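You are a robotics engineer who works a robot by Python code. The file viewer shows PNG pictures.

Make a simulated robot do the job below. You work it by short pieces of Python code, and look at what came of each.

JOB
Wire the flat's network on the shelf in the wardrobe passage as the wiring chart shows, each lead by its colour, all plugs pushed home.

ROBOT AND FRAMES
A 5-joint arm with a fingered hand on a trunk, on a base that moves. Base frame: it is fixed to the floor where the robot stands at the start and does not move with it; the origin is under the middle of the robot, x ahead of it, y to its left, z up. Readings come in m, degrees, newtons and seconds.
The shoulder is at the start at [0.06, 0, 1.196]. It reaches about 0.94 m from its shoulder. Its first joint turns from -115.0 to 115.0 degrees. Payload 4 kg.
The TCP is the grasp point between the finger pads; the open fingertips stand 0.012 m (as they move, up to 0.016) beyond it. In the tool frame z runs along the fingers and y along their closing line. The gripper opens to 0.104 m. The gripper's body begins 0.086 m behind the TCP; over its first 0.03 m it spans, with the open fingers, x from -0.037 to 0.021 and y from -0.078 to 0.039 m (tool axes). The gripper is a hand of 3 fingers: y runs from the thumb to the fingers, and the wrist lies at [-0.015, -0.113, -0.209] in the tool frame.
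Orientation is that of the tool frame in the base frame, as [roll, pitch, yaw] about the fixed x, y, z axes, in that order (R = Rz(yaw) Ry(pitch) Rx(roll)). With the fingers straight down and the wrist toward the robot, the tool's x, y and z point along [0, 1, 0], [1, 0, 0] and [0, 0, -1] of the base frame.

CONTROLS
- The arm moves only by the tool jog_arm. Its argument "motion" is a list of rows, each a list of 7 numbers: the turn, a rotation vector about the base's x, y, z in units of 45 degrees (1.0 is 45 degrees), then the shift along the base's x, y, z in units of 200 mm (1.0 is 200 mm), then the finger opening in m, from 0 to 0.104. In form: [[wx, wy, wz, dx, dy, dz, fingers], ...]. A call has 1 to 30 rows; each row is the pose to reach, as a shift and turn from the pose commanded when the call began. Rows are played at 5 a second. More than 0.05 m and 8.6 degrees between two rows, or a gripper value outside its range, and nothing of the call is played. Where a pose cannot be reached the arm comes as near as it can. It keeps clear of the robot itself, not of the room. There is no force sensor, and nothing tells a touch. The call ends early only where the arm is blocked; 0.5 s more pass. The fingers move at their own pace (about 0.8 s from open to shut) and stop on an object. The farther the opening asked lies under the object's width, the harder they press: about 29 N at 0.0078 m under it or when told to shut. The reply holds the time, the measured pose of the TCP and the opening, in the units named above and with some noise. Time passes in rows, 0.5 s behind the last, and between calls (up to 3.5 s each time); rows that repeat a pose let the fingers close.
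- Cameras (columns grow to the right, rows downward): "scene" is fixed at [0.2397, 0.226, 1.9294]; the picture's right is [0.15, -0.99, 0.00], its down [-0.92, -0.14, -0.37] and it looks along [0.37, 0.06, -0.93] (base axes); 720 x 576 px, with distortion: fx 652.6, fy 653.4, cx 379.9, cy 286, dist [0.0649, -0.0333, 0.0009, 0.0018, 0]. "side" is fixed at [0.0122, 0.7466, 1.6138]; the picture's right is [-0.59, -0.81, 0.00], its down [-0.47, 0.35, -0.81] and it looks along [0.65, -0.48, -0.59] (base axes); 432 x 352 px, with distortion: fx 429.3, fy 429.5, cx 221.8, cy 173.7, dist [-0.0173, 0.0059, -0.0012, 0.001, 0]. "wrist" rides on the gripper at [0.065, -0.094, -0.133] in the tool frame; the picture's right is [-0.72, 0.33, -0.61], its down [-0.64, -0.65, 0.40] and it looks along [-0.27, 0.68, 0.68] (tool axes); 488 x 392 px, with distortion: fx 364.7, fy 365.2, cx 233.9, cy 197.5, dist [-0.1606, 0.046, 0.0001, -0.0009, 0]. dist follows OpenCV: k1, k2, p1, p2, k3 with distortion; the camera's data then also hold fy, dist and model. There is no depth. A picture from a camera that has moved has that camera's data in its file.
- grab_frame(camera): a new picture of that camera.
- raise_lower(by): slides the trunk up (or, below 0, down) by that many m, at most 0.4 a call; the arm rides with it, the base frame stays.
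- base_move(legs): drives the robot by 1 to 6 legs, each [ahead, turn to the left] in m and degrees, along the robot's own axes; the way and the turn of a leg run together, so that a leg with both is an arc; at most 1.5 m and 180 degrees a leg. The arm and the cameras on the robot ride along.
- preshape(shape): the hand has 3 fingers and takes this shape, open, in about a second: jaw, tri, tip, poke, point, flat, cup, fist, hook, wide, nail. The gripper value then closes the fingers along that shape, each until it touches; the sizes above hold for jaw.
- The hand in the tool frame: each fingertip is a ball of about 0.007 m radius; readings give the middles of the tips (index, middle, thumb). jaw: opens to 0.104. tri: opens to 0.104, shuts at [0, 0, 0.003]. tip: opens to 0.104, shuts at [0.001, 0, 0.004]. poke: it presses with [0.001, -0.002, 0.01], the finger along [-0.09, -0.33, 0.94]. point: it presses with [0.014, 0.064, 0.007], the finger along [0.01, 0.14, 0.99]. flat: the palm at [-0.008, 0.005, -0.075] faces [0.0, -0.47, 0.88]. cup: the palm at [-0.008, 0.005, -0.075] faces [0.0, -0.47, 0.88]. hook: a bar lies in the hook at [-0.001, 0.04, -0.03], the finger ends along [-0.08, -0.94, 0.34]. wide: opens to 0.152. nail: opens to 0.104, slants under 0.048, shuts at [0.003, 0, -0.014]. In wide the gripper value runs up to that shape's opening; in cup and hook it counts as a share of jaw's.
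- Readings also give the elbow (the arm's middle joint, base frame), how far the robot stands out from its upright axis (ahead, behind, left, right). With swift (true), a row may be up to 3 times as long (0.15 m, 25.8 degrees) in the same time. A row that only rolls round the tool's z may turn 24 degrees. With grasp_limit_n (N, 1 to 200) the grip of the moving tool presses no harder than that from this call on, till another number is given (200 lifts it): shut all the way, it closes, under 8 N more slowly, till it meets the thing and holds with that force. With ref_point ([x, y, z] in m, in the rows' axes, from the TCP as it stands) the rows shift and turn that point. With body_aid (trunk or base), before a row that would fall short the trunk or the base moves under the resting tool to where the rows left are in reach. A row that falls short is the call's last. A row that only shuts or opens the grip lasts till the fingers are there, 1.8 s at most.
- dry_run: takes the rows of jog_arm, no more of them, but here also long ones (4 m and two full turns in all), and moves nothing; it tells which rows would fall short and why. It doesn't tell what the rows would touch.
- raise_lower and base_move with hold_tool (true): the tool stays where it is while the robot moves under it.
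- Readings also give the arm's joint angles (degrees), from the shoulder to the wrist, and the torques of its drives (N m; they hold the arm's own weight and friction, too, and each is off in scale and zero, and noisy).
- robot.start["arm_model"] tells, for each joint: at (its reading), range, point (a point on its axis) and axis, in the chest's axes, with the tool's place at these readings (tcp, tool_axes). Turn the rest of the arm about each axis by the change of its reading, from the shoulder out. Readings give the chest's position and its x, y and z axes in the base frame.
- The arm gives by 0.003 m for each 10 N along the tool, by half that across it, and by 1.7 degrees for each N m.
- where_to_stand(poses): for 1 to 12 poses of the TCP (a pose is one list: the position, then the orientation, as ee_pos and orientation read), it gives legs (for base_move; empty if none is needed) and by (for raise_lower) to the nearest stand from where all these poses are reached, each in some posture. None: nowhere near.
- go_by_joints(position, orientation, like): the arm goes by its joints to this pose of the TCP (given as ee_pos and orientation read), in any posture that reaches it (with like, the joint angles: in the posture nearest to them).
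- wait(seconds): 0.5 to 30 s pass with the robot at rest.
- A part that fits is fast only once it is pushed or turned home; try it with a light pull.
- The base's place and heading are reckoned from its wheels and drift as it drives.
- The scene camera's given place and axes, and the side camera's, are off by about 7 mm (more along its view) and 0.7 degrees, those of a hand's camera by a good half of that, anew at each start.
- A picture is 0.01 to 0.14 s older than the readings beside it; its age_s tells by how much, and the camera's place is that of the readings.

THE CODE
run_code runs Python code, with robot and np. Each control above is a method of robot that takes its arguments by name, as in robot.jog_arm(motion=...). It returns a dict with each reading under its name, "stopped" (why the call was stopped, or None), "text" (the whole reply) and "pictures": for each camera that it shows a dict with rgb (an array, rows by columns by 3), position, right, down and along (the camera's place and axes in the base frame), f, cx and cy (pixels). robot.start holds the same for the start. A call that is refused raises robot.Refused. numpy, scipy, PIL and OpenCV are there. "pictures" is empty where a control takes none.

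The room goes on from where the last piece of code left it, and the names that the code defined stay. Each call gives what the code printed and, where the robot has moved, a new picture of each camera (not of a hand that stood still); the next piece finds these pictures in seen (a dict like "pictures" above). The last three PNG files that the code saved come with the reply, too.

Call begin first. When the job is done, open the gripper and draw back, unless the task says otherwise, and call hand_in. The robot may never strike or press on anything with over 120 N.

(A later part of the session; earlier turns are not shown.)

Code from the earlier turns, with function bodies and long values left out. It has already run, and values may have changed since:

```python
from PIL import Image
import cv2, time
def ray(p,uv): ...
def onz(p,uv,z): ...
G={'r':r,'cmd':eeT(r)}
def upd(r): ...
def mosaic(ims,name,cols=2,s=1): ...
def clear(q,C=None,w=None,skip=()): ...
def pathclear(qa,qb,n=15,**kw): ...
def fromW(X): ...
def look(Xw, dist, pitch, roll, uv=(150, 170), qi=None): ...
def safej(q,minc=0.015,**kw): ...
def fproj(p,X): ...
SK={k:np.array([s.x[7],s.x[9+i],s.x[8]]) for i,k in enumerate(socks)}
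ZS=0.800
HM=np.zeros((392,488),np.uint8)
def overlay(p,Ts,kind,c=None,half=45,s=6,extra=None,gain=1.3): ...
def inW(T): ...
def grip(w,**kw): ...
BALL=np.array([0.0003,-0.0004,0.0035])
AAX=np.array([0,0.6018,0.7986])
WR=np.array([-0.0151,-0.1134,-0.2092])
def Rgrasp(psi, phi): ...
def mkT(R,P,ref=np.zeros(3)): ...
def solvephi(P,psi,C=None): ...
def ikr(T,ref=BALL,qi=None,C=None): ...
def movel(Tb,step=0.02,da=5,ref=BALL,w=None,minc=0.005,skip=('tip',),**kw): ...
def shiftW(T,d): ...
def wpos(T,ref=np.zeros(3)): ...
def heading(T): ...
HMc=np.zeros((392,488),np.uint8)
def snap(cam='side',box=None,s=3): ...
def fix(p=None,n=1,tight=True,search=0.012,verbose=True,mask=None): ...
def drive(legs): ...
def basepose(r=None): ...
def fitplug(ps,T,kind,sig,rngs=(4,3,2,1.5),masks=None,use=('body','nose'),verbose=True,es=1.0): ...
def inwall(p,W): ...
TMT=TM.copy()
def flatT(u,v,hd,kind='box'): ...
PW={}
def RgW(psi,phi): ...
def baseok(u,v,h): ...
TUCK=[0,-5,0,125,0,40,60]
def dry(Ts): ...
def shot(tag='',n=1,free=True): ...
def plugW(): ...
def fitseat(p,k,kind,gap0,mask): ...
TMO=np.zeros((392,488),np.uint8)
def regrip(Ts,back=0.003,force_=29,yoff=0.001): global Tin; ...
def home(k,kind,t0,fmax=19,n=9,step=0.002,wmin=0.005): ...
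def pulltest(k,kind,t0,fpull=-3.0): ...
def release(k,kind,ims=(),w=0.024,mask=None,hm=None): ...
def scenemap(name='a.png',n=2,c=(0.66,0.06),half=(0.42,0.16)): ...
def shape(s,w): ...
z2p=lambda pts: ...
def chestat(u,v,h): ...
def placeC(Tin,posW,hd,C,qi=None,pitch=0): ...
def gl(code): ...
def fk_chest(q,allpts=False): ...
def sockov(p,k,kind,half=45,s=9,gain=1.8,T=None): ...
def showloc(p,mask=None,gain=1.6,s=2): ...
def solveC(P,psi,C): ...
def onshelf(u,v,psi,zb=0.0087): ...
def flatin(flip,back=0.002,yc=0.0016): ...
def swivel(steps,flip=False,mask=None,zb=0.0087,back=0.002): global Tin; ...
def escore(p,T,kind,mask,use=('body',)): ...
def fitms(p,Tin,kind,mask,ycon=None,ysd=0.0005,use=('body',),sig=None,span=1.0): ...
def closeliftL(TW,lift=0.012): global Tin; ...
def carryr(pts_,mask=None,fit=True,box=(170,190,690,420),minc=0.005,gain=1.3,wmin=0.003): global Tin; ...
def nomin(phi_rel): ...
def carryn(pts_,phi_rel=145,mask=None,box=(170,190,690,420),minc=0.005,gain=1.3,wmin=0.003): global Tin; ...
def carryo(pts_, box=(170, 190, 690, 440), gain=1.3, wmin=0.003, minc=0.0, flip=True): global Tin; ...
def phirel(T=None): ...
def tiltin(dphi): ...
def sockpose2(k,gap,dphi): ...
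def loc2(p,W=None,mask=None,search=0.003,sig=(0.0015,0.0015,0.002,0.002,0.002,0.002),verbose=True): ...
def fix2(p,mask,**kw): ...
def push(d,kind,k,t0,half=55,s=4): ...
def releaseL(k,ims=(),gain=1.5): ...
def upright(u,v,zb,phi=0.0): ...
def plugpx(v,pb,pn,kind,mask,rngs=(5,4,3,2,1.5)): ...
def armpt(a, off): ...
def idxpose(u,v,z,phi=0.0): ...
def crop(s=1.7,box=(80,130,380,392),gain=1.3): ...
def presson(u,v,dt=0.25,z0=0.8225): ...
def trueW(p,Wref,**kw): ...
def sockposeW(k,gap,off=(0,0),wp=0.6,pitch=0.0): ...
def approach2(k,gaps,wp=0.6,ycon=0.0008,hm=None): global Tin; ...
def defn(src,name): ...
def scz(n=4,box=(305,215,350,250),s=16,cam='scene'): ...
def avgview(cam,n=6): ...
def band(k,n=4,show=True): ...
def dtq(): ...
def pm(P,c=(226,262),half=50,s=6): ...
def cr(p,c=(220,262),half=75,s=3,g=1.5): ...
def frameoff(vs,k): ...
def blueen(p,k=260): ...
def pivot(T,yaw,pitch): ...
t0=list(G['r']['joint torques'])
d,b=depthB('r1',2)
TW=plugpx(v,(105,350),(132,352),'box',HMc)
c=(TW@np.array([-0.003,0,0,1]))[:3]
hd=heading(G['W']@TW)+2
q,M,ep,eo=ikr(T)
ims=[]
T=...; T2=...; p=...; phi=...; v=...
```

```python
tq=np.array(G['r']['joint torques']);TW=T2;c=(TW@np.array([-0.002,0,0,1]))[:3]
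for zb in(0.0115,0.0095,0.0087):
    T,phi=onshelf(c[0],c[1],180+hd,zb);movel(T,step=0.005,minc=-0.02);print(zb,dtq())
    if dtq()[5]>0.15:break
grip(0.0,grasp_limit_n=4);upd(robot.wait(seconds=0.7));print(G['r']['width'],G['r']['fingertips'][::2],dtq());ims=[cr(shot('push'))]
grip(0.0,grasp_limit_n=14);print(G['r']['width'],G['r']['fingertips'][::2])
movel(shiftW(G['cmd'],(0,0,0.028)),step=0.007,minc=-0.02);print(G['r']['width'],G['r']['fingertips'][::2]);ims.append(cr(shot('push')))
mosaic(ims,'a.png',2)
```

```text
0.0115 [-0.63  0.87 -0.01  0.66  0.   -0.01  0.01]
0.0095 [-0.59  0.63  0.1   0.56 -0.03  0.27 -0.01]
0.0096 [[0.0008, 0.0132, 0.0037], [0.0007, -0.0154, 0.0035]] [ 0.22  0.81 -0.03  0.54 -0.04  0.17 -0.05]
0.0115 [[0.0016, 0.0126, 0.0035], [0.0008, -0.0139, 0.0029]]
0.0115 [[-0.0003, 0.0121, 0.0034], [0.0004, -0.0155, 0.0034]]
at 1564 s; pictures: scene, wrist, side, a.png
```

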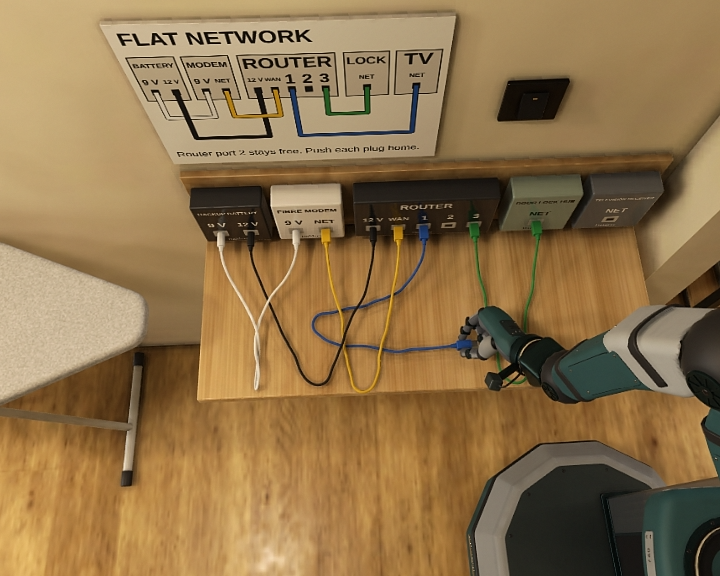

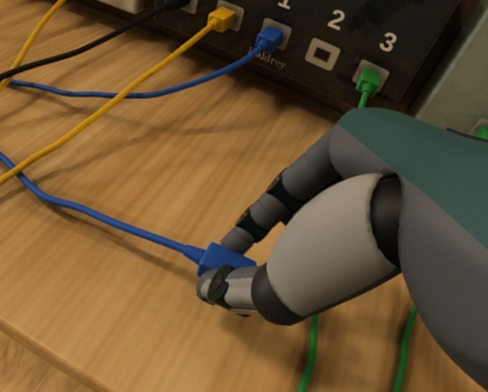

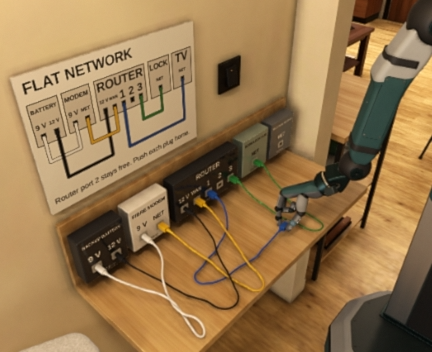

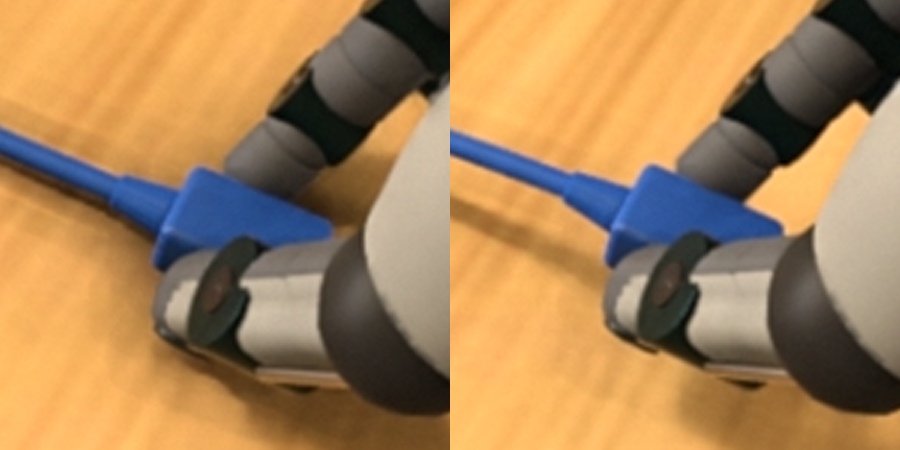

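```python
ims=[]
for i in range(3):
    drive([[-0.07,0]]);print(G['r']['width'],wpos(G['cmd'],BALL).round(3),clear(G['r']['joint angles'],skip=('tip',)));ims.append(snap('scene',box=(270,210,690,410),s=2))
    if G['r']['width']<0.005:break
mosaic(ims,'a.png',2)
```

```text
base [ 0.2299 -0.419  91.3613]
0.0107 [ 0.593 -0.063  0.837] (0.0627, 'thumb-shelf')
base [ 0.2318 -0.4885 91.3322]
0.0111 [ 0.595 -0.133  0.837] (0.0614, 'thumb-shelf')
base [ 0.2321 -0.5594 91.3322]
0.0111 [ 0.596 -0.204  0.837] (0.0623, 'thumb-shelf')
at 1571 s; pictures: scene, wrist, side, a.png
```

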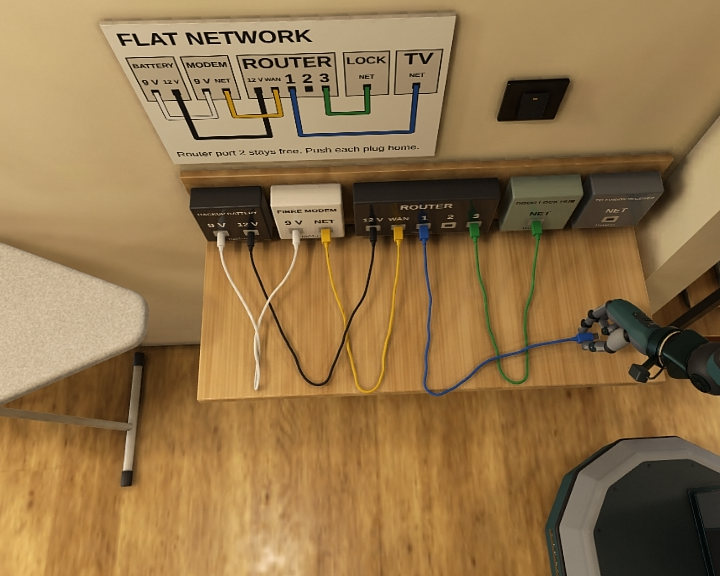

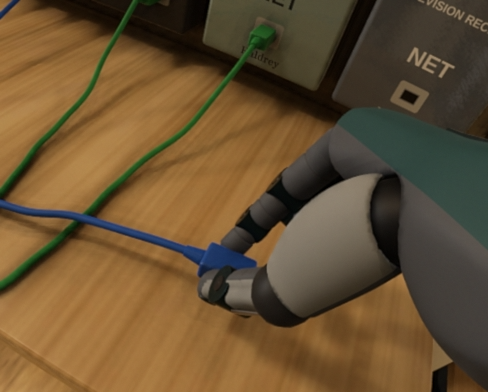

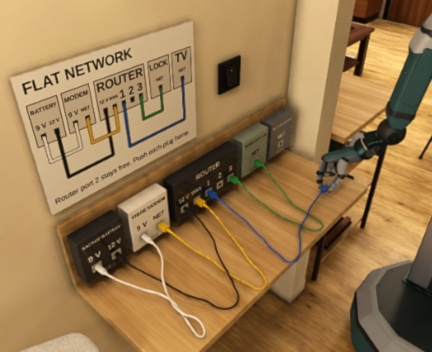

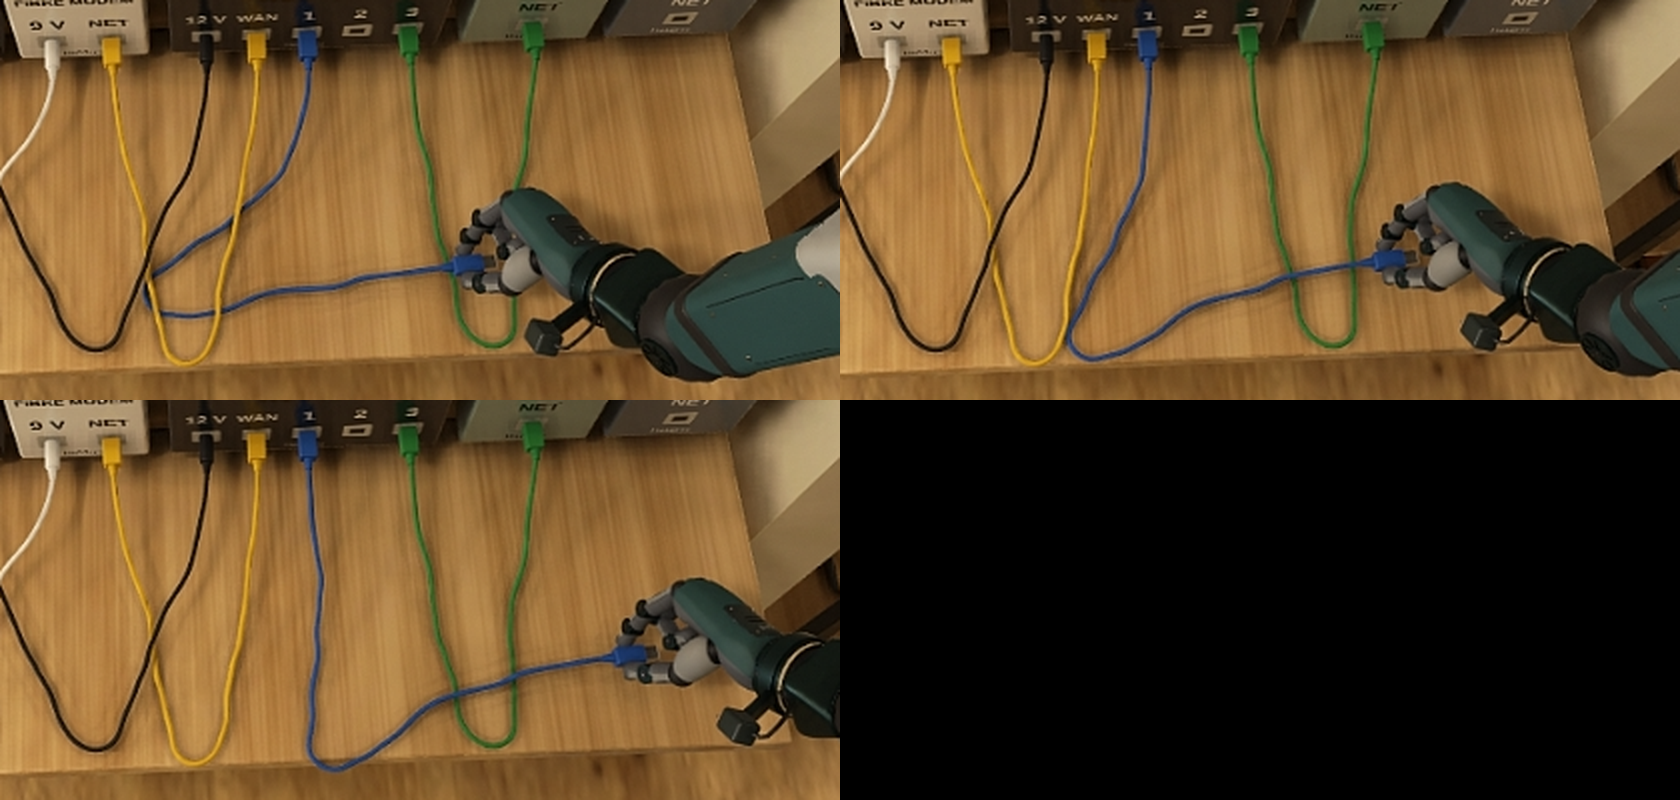

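```python
def airpose(u,v,hd,zb):
    T,phi=onshelf(u,v,180+hd,zb);return T,phi
ims=[]
for (uu,vv,hd_),dv in(((0.585,-0.17,-78),-0.08),((0.575,-0.19,-72),-0.08),((0.57,-0.22,-68),-0.07)):
    T,phi=airpose(uu,vv,hd_,0.035);print('phi %.1f'%phi,ikr(T)[0].round(1));movel(T,step=0.01,da=3,minc=-0.02)
    drive([[dv,0]]);print(G['r']['width'],wpos(G['cmd'],BALL).round(3),clear(G['r']['joint angles'],skip=('tip',)));ims.append(snap('scene',box=(300,210,720,430),s=2))
    if G['r']['width']<0.005:break
mosaic(ims,'a.png',2)
```

```text
phi 22.4 [ 52.4  36.7   0.  132.1   0.  -31.1  34.5]
base [ 0.2345 -0.6397 91.3377]
0.0111 [ 0.587 -0.249  0.835] (0.0604, 'finger-shelf')
phi 22.5 [ 46.3  38.6   0.  125.7   0.  -26.6  34.6]
base [ 0.2362 -0.7194 91.3669]
0.0111 [ 0.577 -0.27   0.835] (0.0615, 'thumb-shelf')
phi 22.7 [ 42.2  41.3   0.  119.    0.  -22.6  34.8]
base [ 0.2385 -0.7897 91.4378]
0.0109 [ 0.571 -0.289  0.835] (0.0585, 'fore-rack')
at 1581 s; pictures: scene, wrist, side, a.png
```

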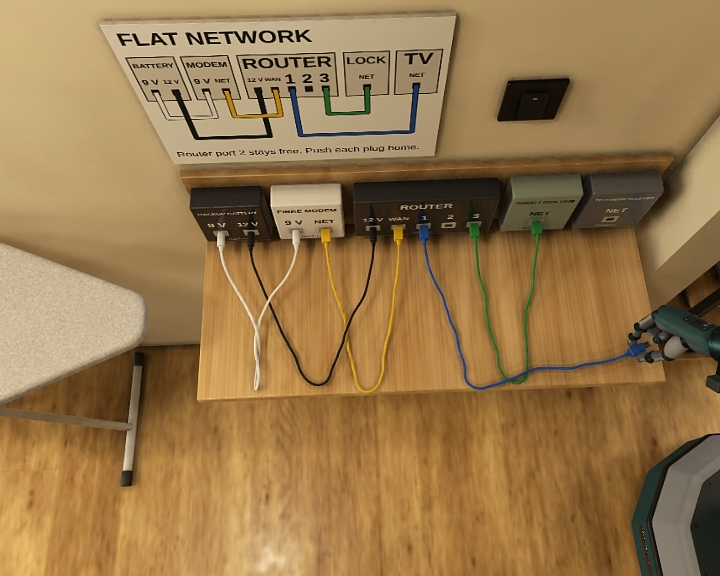

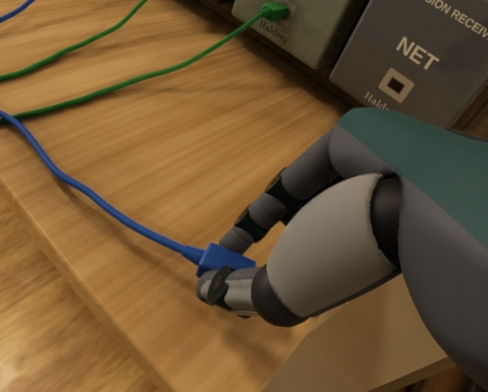

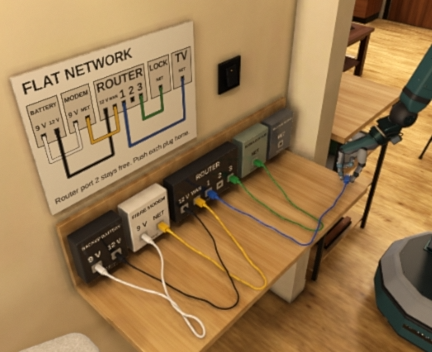

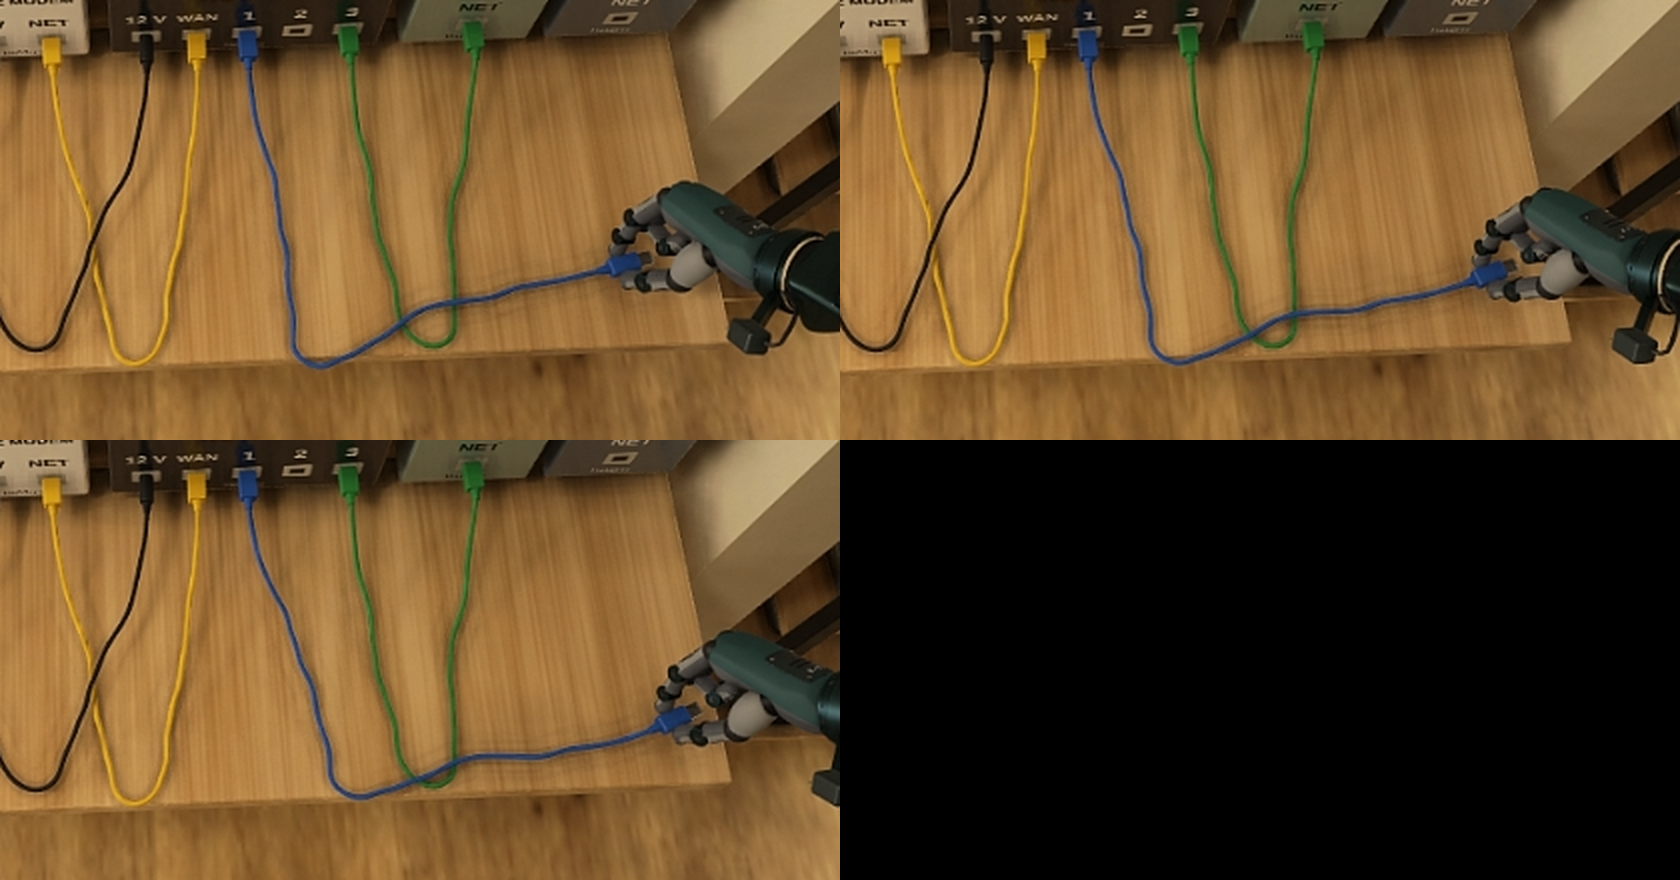

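```python
p=fix2(shot('fix',2),HMc,search=0.008,sig=(0.0015,0.0015,0.01,0.006,0.006,0.002));print(wpos(G['cmd'],BALL))
T,phi=airpose(0.573,-0.285,-66,0.016);movel(T,step=0.008,da=3,minc=-0.02);tq=np.array(G['r']['joint torques'])
T,phi=airpose(0.573,-0.285,-66,0.0097);movel(T,step=0.004,da=3,minc=-0.02);print(dtq())
grip(0.0,grasp_limit_n=4.5)
for uu,vv,hd_ in((0.63,-0.262,8),):print(airpose(uu,vv,hd_,0.009)[1],clear(ikr(airpose(uu,vv,hd_,0.009)[0])[0],skip=('tip',)))
swivel([(0.580,-0.284,-48),(0.592,-0.280,-30),(0.607,-0.274,-14),(0.622,-0.268,0)],True,TMT,0.009,0.002);print(dtq())
Image.fromarray(np.asarray(snap('scene',box=(400,210,720,430),s=3))).save('b.png')
```

```text
loc2 n 15 med px 0.08 rot [0.14 0.   0.19] shift mm [-1.1  0.3  0.2]
[ 0.5723 -0.2902  0.8351]
[-0.34 -0.6   0.08 -0.7   0.03 -0.03 -0.04]
-50.281164377253674 (0.023, 'finger-shelf')
(0.58, -0.284, -48) phi 6.1 w 0.0084 [[0.0002, 0.012, 0.0038], [0.0015, -0.0148, 0.0041]] -17.0
inhand n 59 med 0.15 d deg [ 0.2  2.3 -2.2] mm [-0.5  -0.75 -2.13] | centre [-1.7  0.5  8.2] axis [-0.997 -0.039 -0.066] phi_rel -176.2
    uvz [ 0.5816 -0.2845  0.8041] rpy [  0.1   2.3 -50.2]
(0.592, -0.28, -30) phi -7.0 w 0.0083 [[0.0002, 0.012, 0.0038], [0.0015, -0.0148, 0.0041]] -17.03
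inhand n 59 med 0.13 d deg [ 0.1  3.3 -0.8] mm [-0.   -0.7  -2.08] | centre [-1.1  0.5  8.5] axis [-0.984 -0.015  0.179] phi_rel 169.7
    uvz [ 0.5942 -0.2802  0.8042] rpy [  0.1   3.3 -30.8]
(0.607, -0.274, -14) phi -20.2 w 0.011 [[0.0014, 0.0113, 0.0043], [0.0, -0.0126, 0.0031]] -18.01
inhand n 53 med 0.21 d deg [-0.4  1.7 -0.2] mm [ 1.35 -0.67 -2.13] | centre [-1.2  0.5  9.2] axis [-0.928 -0.003  0.372] phi_rel 158.2
    uvz [ 0.6105 -0.2739  0.8041] rpy [ -0.4   1.7 -14.2]
(0.622, -0.268, 0) phi -36.2 w 0.011 [[0.0014, 0.0113, 0.0043], [0.0011, -0.0126, 0.0028]] -16.52
inhand n 52 med 0.15 d deg [ 1.  -1.9 -0.4] mm [ 1.34 -0.41 -0.74] | centre [-0.3  0.8  8.3] axis [-0.826 -0.007  0.563] phi_rel 145.7
    uvz [ 0.6253 -0.2668  0.8055] rpy [ 1.  -1.9 -0.4]
[ 0.24  0.3   0.13  0.18 -0.02  0.33  0.01]
at 1595 s; pictures: scene, wrist, side, a.png, b.png
```

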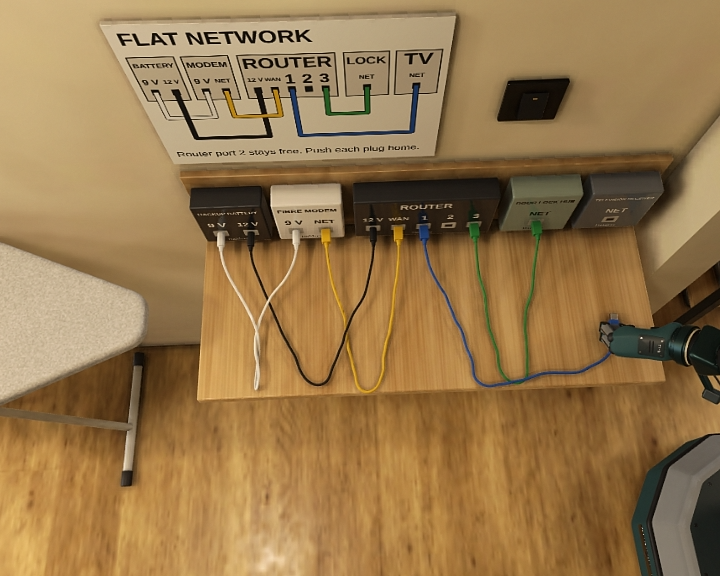

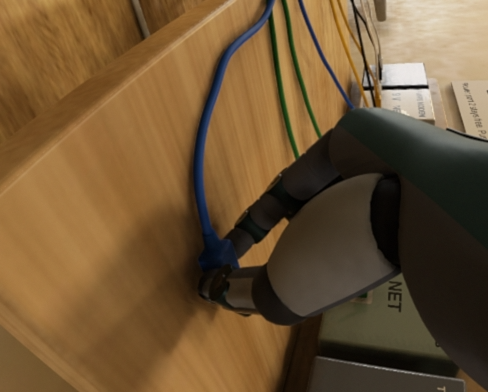

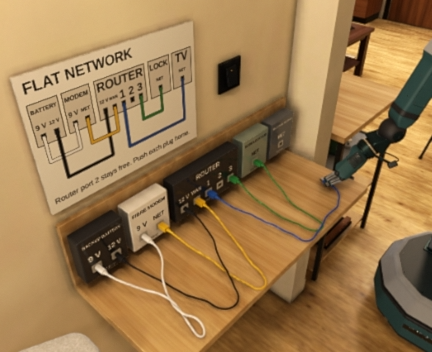

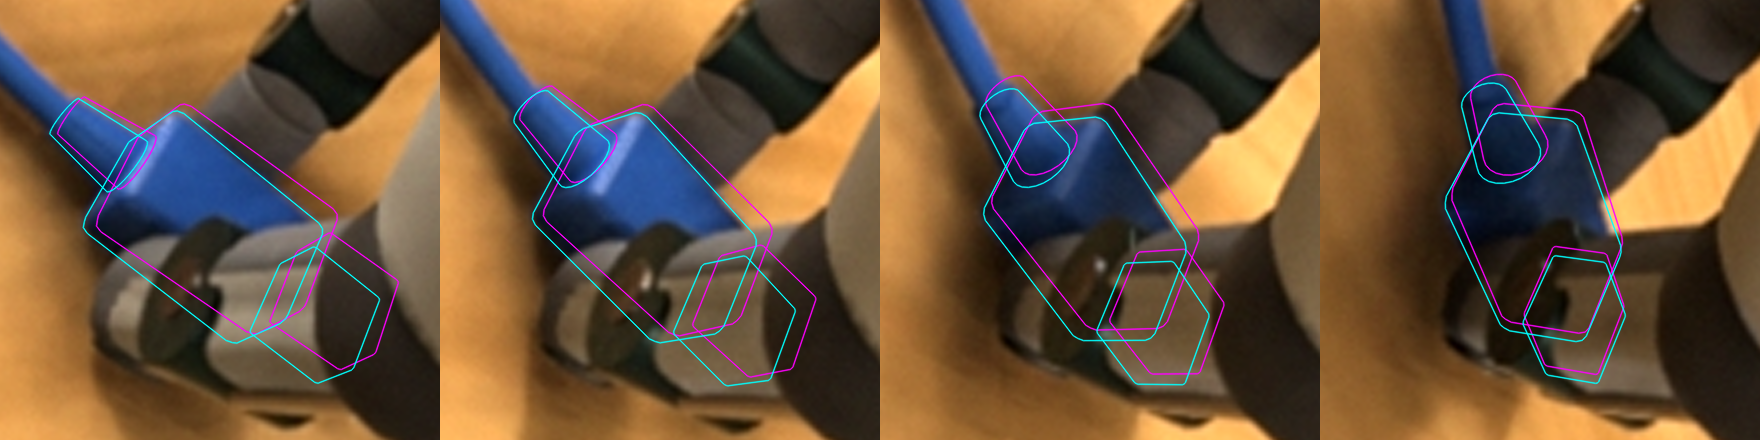

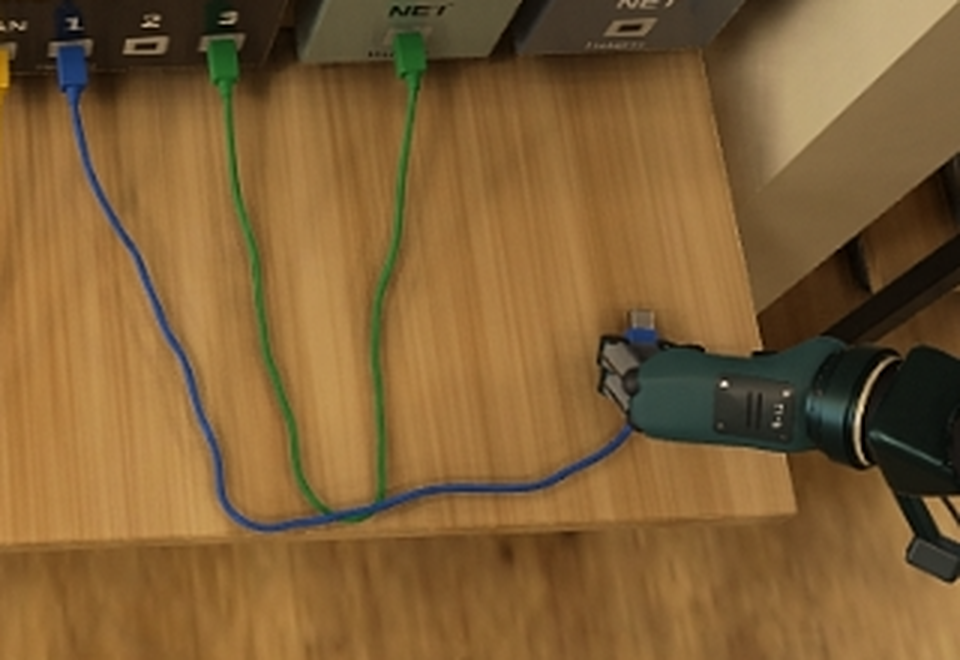

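```python
swivel([(0.640,-0.255,6),(0.650,-0.238,10)],True,TMT,0.0092,0.003);print(dtq(),clear(G['r']['joint angles'],skip=('tip',)))
ims=[snap('scene',box=(450,250,690,410),s=3)]
grip(0.018);upd(robot.wait(seconds=0.5));ims.append(snap('scene',box=(450,250,690,410),s=3))
grip(0.034);upd(robot.wait(seconds=0.5));ims.append(snap('scene',box=(450,250,690,410),s=3))
movel(shiftW(G['cmd'],(-0.005,0,0.035)),step=0.007,minc=-0.02);ims.append(snap('scene',box=(450,250,690,410),s=3))
mosaic(ims,'a.png',2)
```

```text
(0.64, -0.255, 6) phi -46.9 w 0.0083 [[0.0017, 0.0091, 0.0038], [0.0016, -0.0114, 0.0026]] -16.86
inhand n 52 med 0.15 d deg [ 1.1  1.6 -0.7] mm [-0.46 -0.1  -0.38] | centre [1.  1.1 7.6] axis [-0.663 -0.012  0.748] phi_rel 131.6
    uvz [ 0.6424 -0.2532  0.8059] rpy [1.1 1.6 5.3]
(0.65, -0.238, 10) phi -55.3 w 0.0078 [[0.0017, 0.0091, 0.0038], [0.0002, -0.0124, 0.003]] -17.43
inhand n 55 med 0.17 d deg [ 0.7  0.3 -0.3] mm [ 0.68 -0.12  0.27] | centre [0.4 1.1 8.1] axis [-0.564 -0.005  0.826] phi_rel 124.4
    uvz [ 0.6534 -0.2359  0.8065] rpy [0.7 0.3 9.7]
[-0.9  -0.61 -0.26  0.24  0.    0.34  0.07] (0.0043, 'cam-shelf')
at 1603 s; pictures: scene, wrist, side, a.png
```

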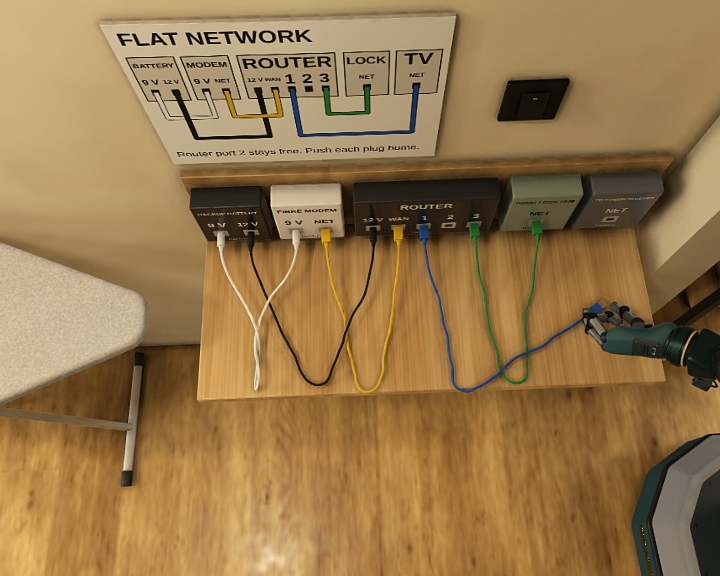

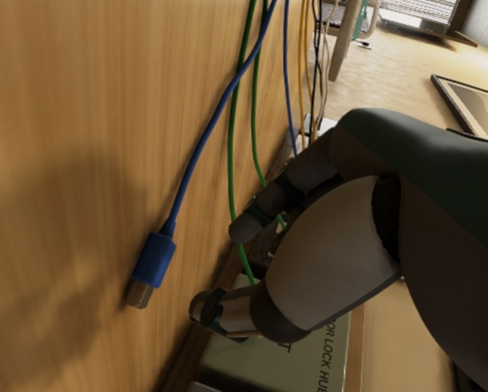

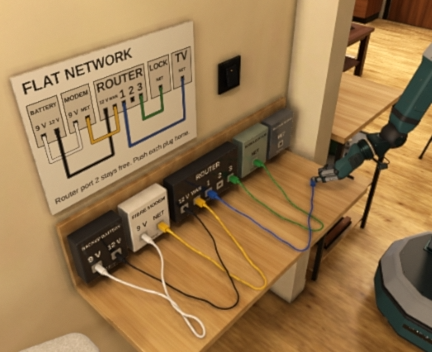

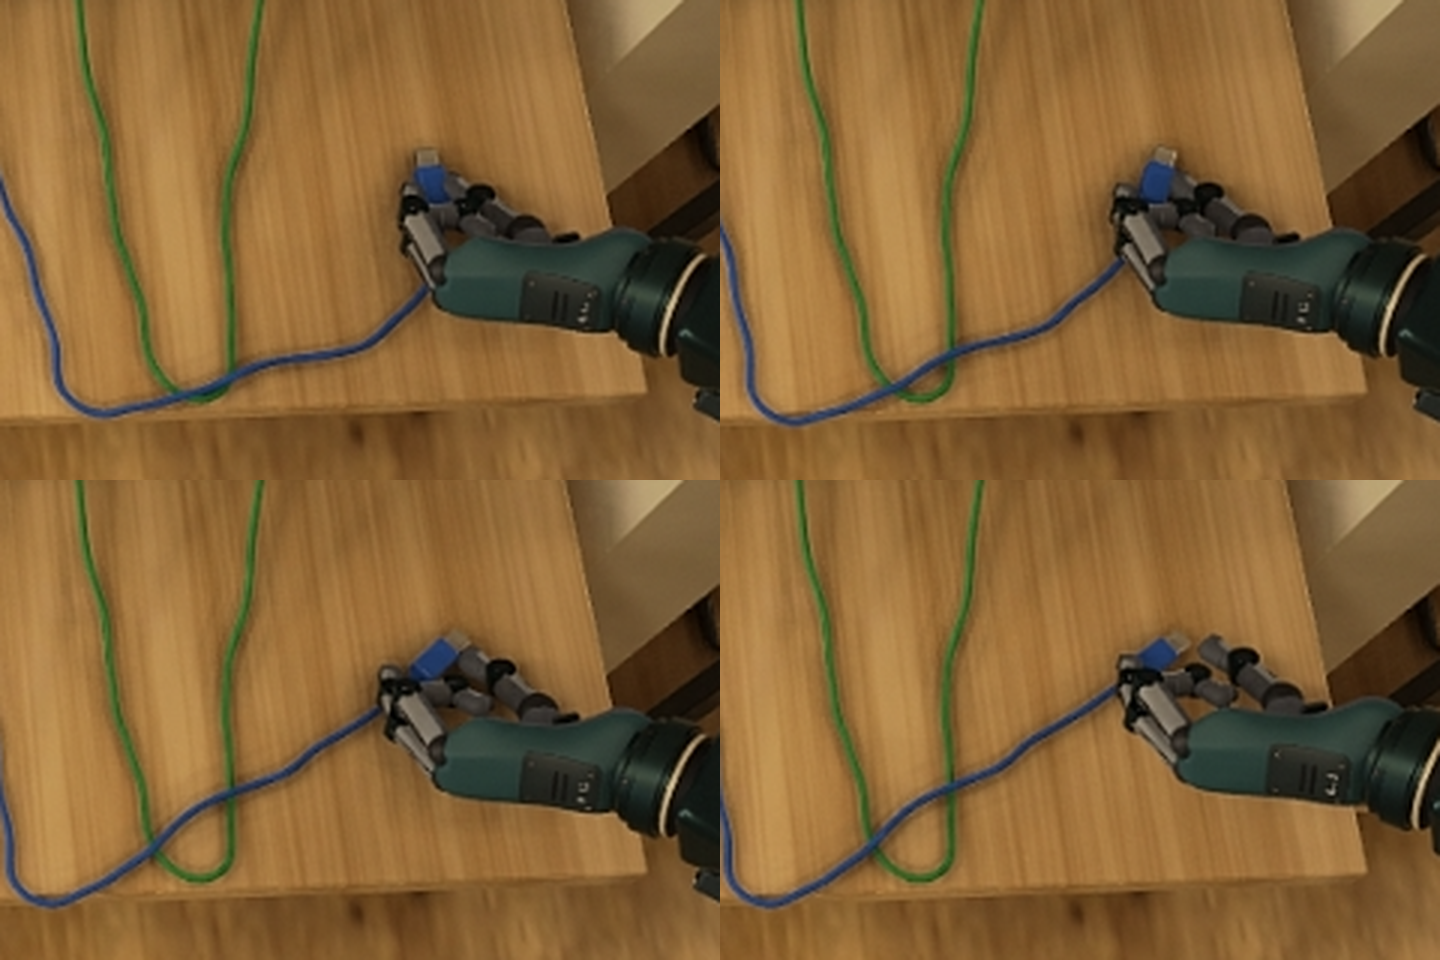

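```python
movel(shiftW(G['cmd'],(-0.06,-0.02,0.12)),step=0.015,minc=0.0)
q=np.array(TUCK,float);q[0]=35;print(pathclear(G['r']['joint angles'],q));safej(q,0.01)
vs=scenemap('a.png',n=3)
b=onz(vs,(596,309),ZS+0.0063);print(b)
for hd_ in(-45,-55):
    TW=fitplug(blueen(vs,200),flatT(b[0],b[1],hd_,'box'),'box',[1e-4,1e-4,0.15,0.004,0.004,1e-4],rngs=(3,2,1.5,1.2,1));print(inW(G['W']@TW))
Image.fromarray(overlay(vs,[TW],'box',half=25,s=12,gain=1.3)).save('b.png');PW['b2']=TW
for bv in(0.42,0.48,0.54):
    C=chestat(0.21,bv,-90);qq=[-35,60,0,70,0,0,60];o=[]
    for (uu,vv,hd_) in((TW[0,3],TW[1,3],-25),(TW[0,3],TW[1,3],-20),(TW[0,3],TW[1,3],-15),(0.74,-0.26,0)):
        P=fromW((uu,vv,ZS+0.0087))
        try:phi=solvephi(P,hd_,C)
        except Exception: o.append((hd_,None));continue
        qq,M,ep,eo=ikr(mkT(Rgrasp(hd_,phi),P,BALL),qi=qq,C=C);o.append((hd_,round(phi),int(qq[3]),round(ep,4),clear(qq,C,skip=('tip',))))
    print(bv,round(baseok(0.21,bv,-90),3),o)
```

```text
(0.11, 'fore-rack')
[ 0.6571 -0.2448  0.8063]
fit n 36 med px 0.23 d deg [ 0.  -0.  -9.6] mm [-4.6   1.93 -0.  ]
uvz [ 0.6552 -0.2402  0.8062] rpy [  0.   -0.  -54.6]
fit n 36 med px 0.23 d deg [ 0. -0. -0.] mm [-4.86  1.14 -0.  ]
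uvz [ 0.6553 -0.2402  0.8062] rpy [  0.  -0. -55.]
0.42 0.03 [(-25, None), (-20, None), (-15, 58, 82, np.float64(0.0), (0.0173, 'finger-shelf')), (0, 36, 51, np.float64(0.0), (0.0298, 'thumb-shelf'))]
0.48 0.03 [(-25, None), (-20, 69, 68, np.float64(0.0), (0.0004, 'wrist-shelf')), (-15, 52, 67, np.float64(0.0), (0.0215, 'finger-shelf')), (0, 32, 12, np.float64(0.0), (0.028, 'thumb-shelf'))]
0.54 0.03 [(-25, None), (-20, 60, 48, np.float64(0.0), (0.0162, 'thumb-shelf')), (-15, 47, 43, np.float64(0.0), (0.0243, 'thumb-shelf')), (0, 30, 12, np.float64(0.0217), (0.009, 'cam-shelf'))]
at 1610 s; pictures: scene, wrist, side, a.png, b.png
```

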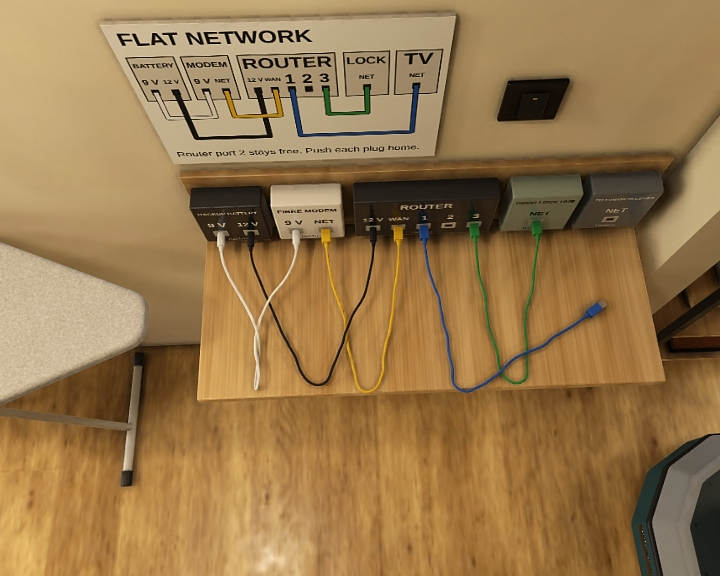

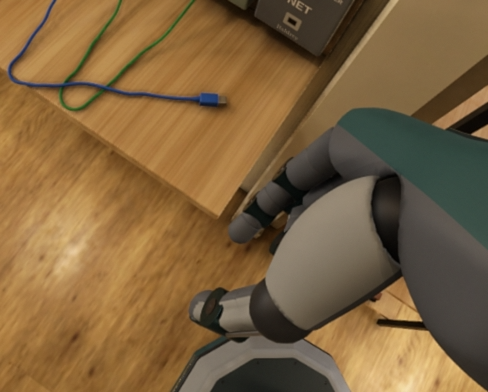

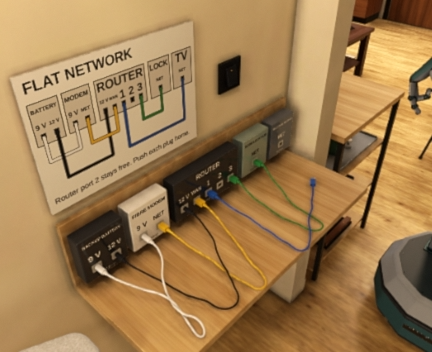

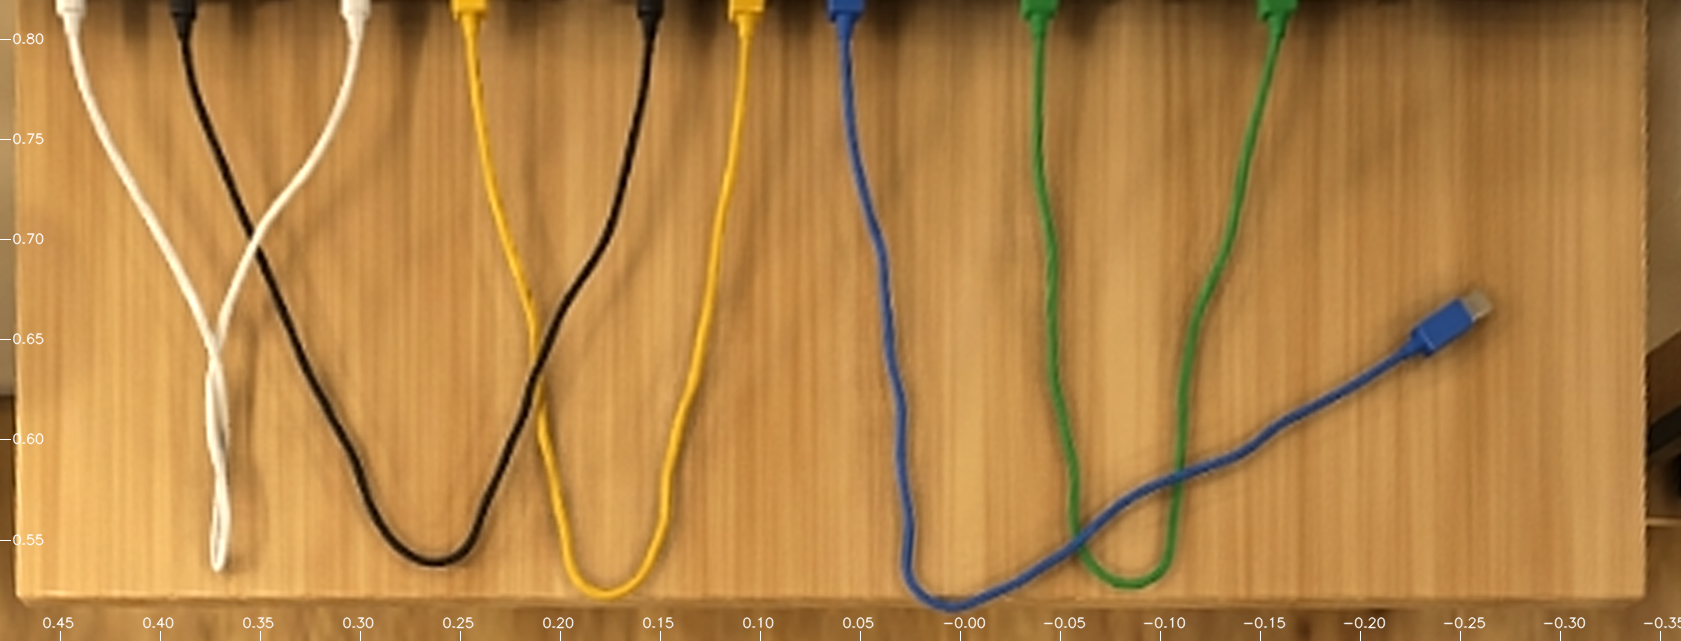

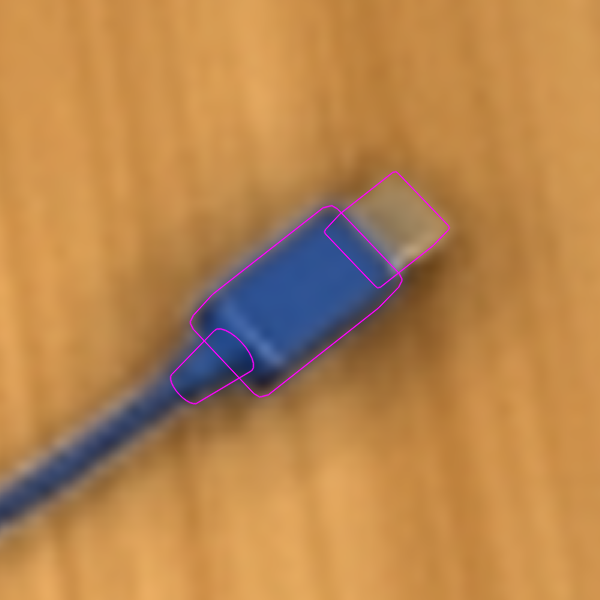

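```python
vs=avgview('scene',2);vd=avgview('side',2);p=fix(n=2,mask=HMc|HM,tight=False,search=0.02);vw=inwall(p,G['W'])
def vline(v,u,vv,z0=0.0,z1=1.5):return fproj(v,np.array([[u,vv,z] for z in np.linspace(z0,z1,30)]))
ims=[]
for v,c,half,s in((vs,(660,250),90,4),(vd,(330,150),120,3),(vw,(300,130),120,3)):
    ex=[(np.r_[vline(v,0.73,-0.355,0.3 if v is vw else 0.0,0.95 if v is vw else 1.3),vline(v,0.73,-0.355,0.3 if v is vw else 0.0,0.95 if v is vw else 1.3)[::-1]],(0,255,0))]
    ims.append(overlay(v,[],'box',c=c,half=half,s=s,gain=1.2,extra=ex))
mosaic(ims[:2],'a.png',2);mosaic(ims[2:],'b.png',1)
```

```text
loc n 3 rms px 0.09 rot [-0.01 -0.   -0.01] shift mm [-0.5 -0.8  0.1] 
at 1610 s; pictures: scene, wrist, side, a.png, b.png
```

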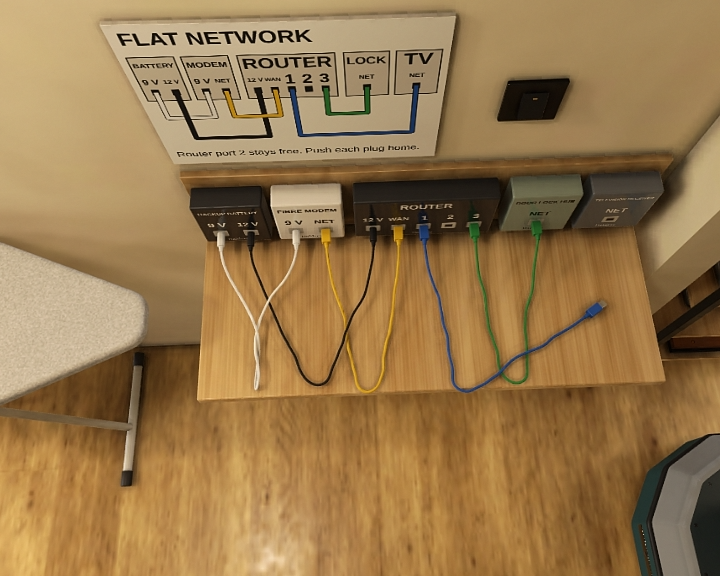

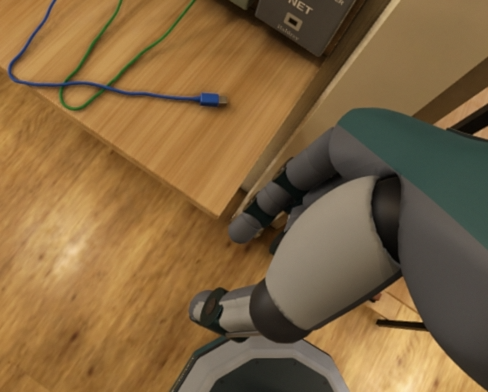

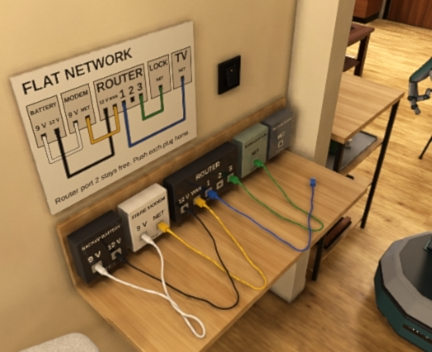

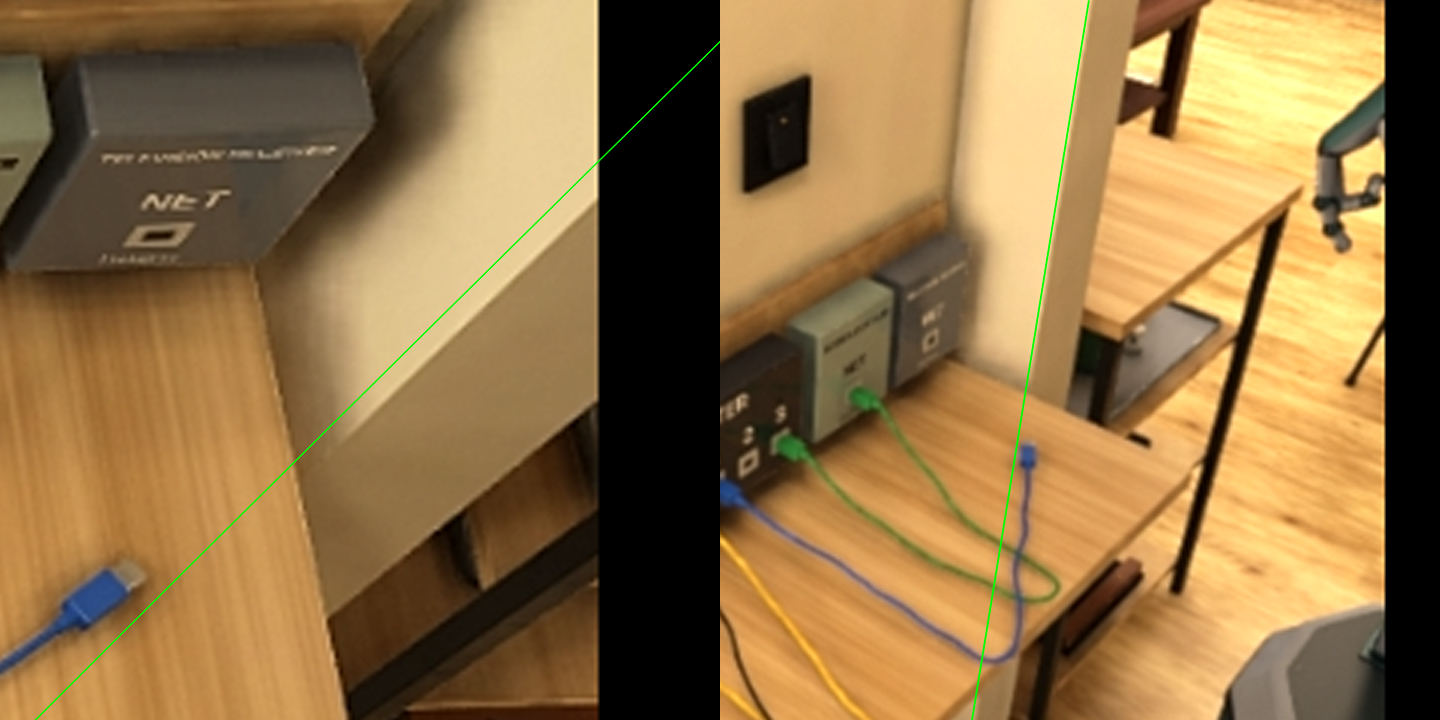

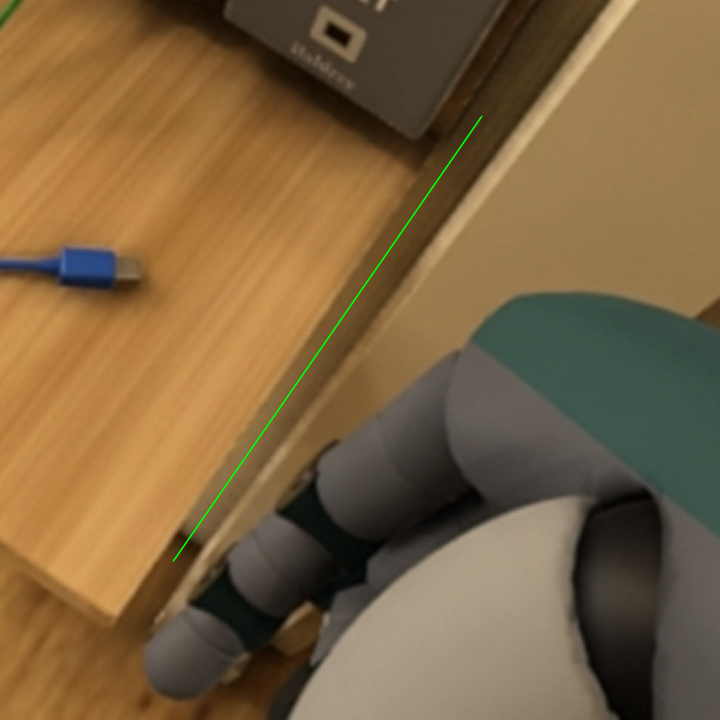

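```python
obs=[(vs,(719.5,208.75)),(vs,(657.5,268.75)),(vd,(335.7,30)),(vd,(315,153.3)),(vw,(388,10)),(vw,(243.3,205))]
A=[];b=[]
for v,uv in obs:
    o,d=ray(v,uv);n=np.array([-d[1],d[0]]);n/=np.linalg.norm(n);A.append(n);b.append(n@o[:2])
A=np.array(A);b=np.array(b);x=np.linalg.lstsq(A,b,rcond=None)[0];print(x,(A@x-b).round(4));PIL_=x
for phi_,yaw in((-40,0),(-40,6),(-45,6),(-50,6),(-55,6)):
    T=mkT(RgW(180+yaw,phi_),SK['tv']-np.array([0.013+0.007-0.006,0,0]),BALL);W_=(T@np.r_[WR,1])[:3];a=T[:3,:3]@AAX
    pts=[(W_+a*t,r) for t,r in((0,.045),(0.03,.04),(0.06,.038),(0.09,.036))]
    cl=[np.linalg.norm(np.maximum(0,[x[0]-P[0],P[1]-x[1]]))-r for P,r in pts];print(phi_,yaw,W_.round(3),'az %.1f'%np.degrees(np.arctan2(a[1],a[0])),np.round(cl,3))
```

```text
[ 0.7343 -0.3766] [-0.0019 -0.0016  0.0018  0.0009 -0.0046  0.0056]
-40 0 [ 0.671 -0.389  1.038] az 49.5 [0.019 0.009 0.002 0.009]
-40 6 [ 0.683 -0.402  1.038] az 55.5 [ 0.006 -0.002 -0.01  -0.001]
-45 6 [ 0.669 -0.403  1.026] az 52.8 [0.021 0.011 0.    0.003]
-50 6 [ 0.655 -0.405  1.014] az 50.5 [0.034 0.023 0.01  0.008]
-55 6 [ 0.643 -0.406  1.   ] az 48.6 [0.046 0.034 0.019 0.013]
at 1610 s; pictures: none, as the robot has not moved
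```

```python
vd=avgview('side',3)
for nm,uv,z in(('thin leg foot',(420,138),0),('rack far leg foot',(363,227),0),('rack top far corner',(403,93),0.75),('rack top near corner',(344,142),0.75),('rack top far corner',(403,93),0.85),('rack top near corner',(344,142),0.85)):print(nm,z,onz(vd,uv,z).round(3))
def ring(u,v,r=0.29,z=0.15):return fproj(vd,np.array([[u+r*np.cos(a),v+r*np.sin(a),z] for a in np.linspace(0,6.283,40)]))
im=overlay(vd,[],'box',c=(330,176),half=176,s=3,gain=1.0,extra=[(ring(0.2385,-0.79),(0,255,0)),(ring(0.243,-0.96),(255,0,255))]);Image.fromarray(im[:,:850]).save('a.png')
```

```text
thin leg foot 0 [ 0.859 -2.186  0.   ]
rack far leg foot 0 [ 0.726 -1.057  0.   ]
rack top far corner 0.75 [ 0.749 -1.165  0.75 ]
rack top near corner 0.75 [ 0.738 -0.602  0.75 ]
rack top far corner 0.85 [ 0.681 -0.945  0.85 ]
rack top near corner 0.85 [ 0.671 -0.448  0.85 ]
at 1610 s; pictures: a.png
```

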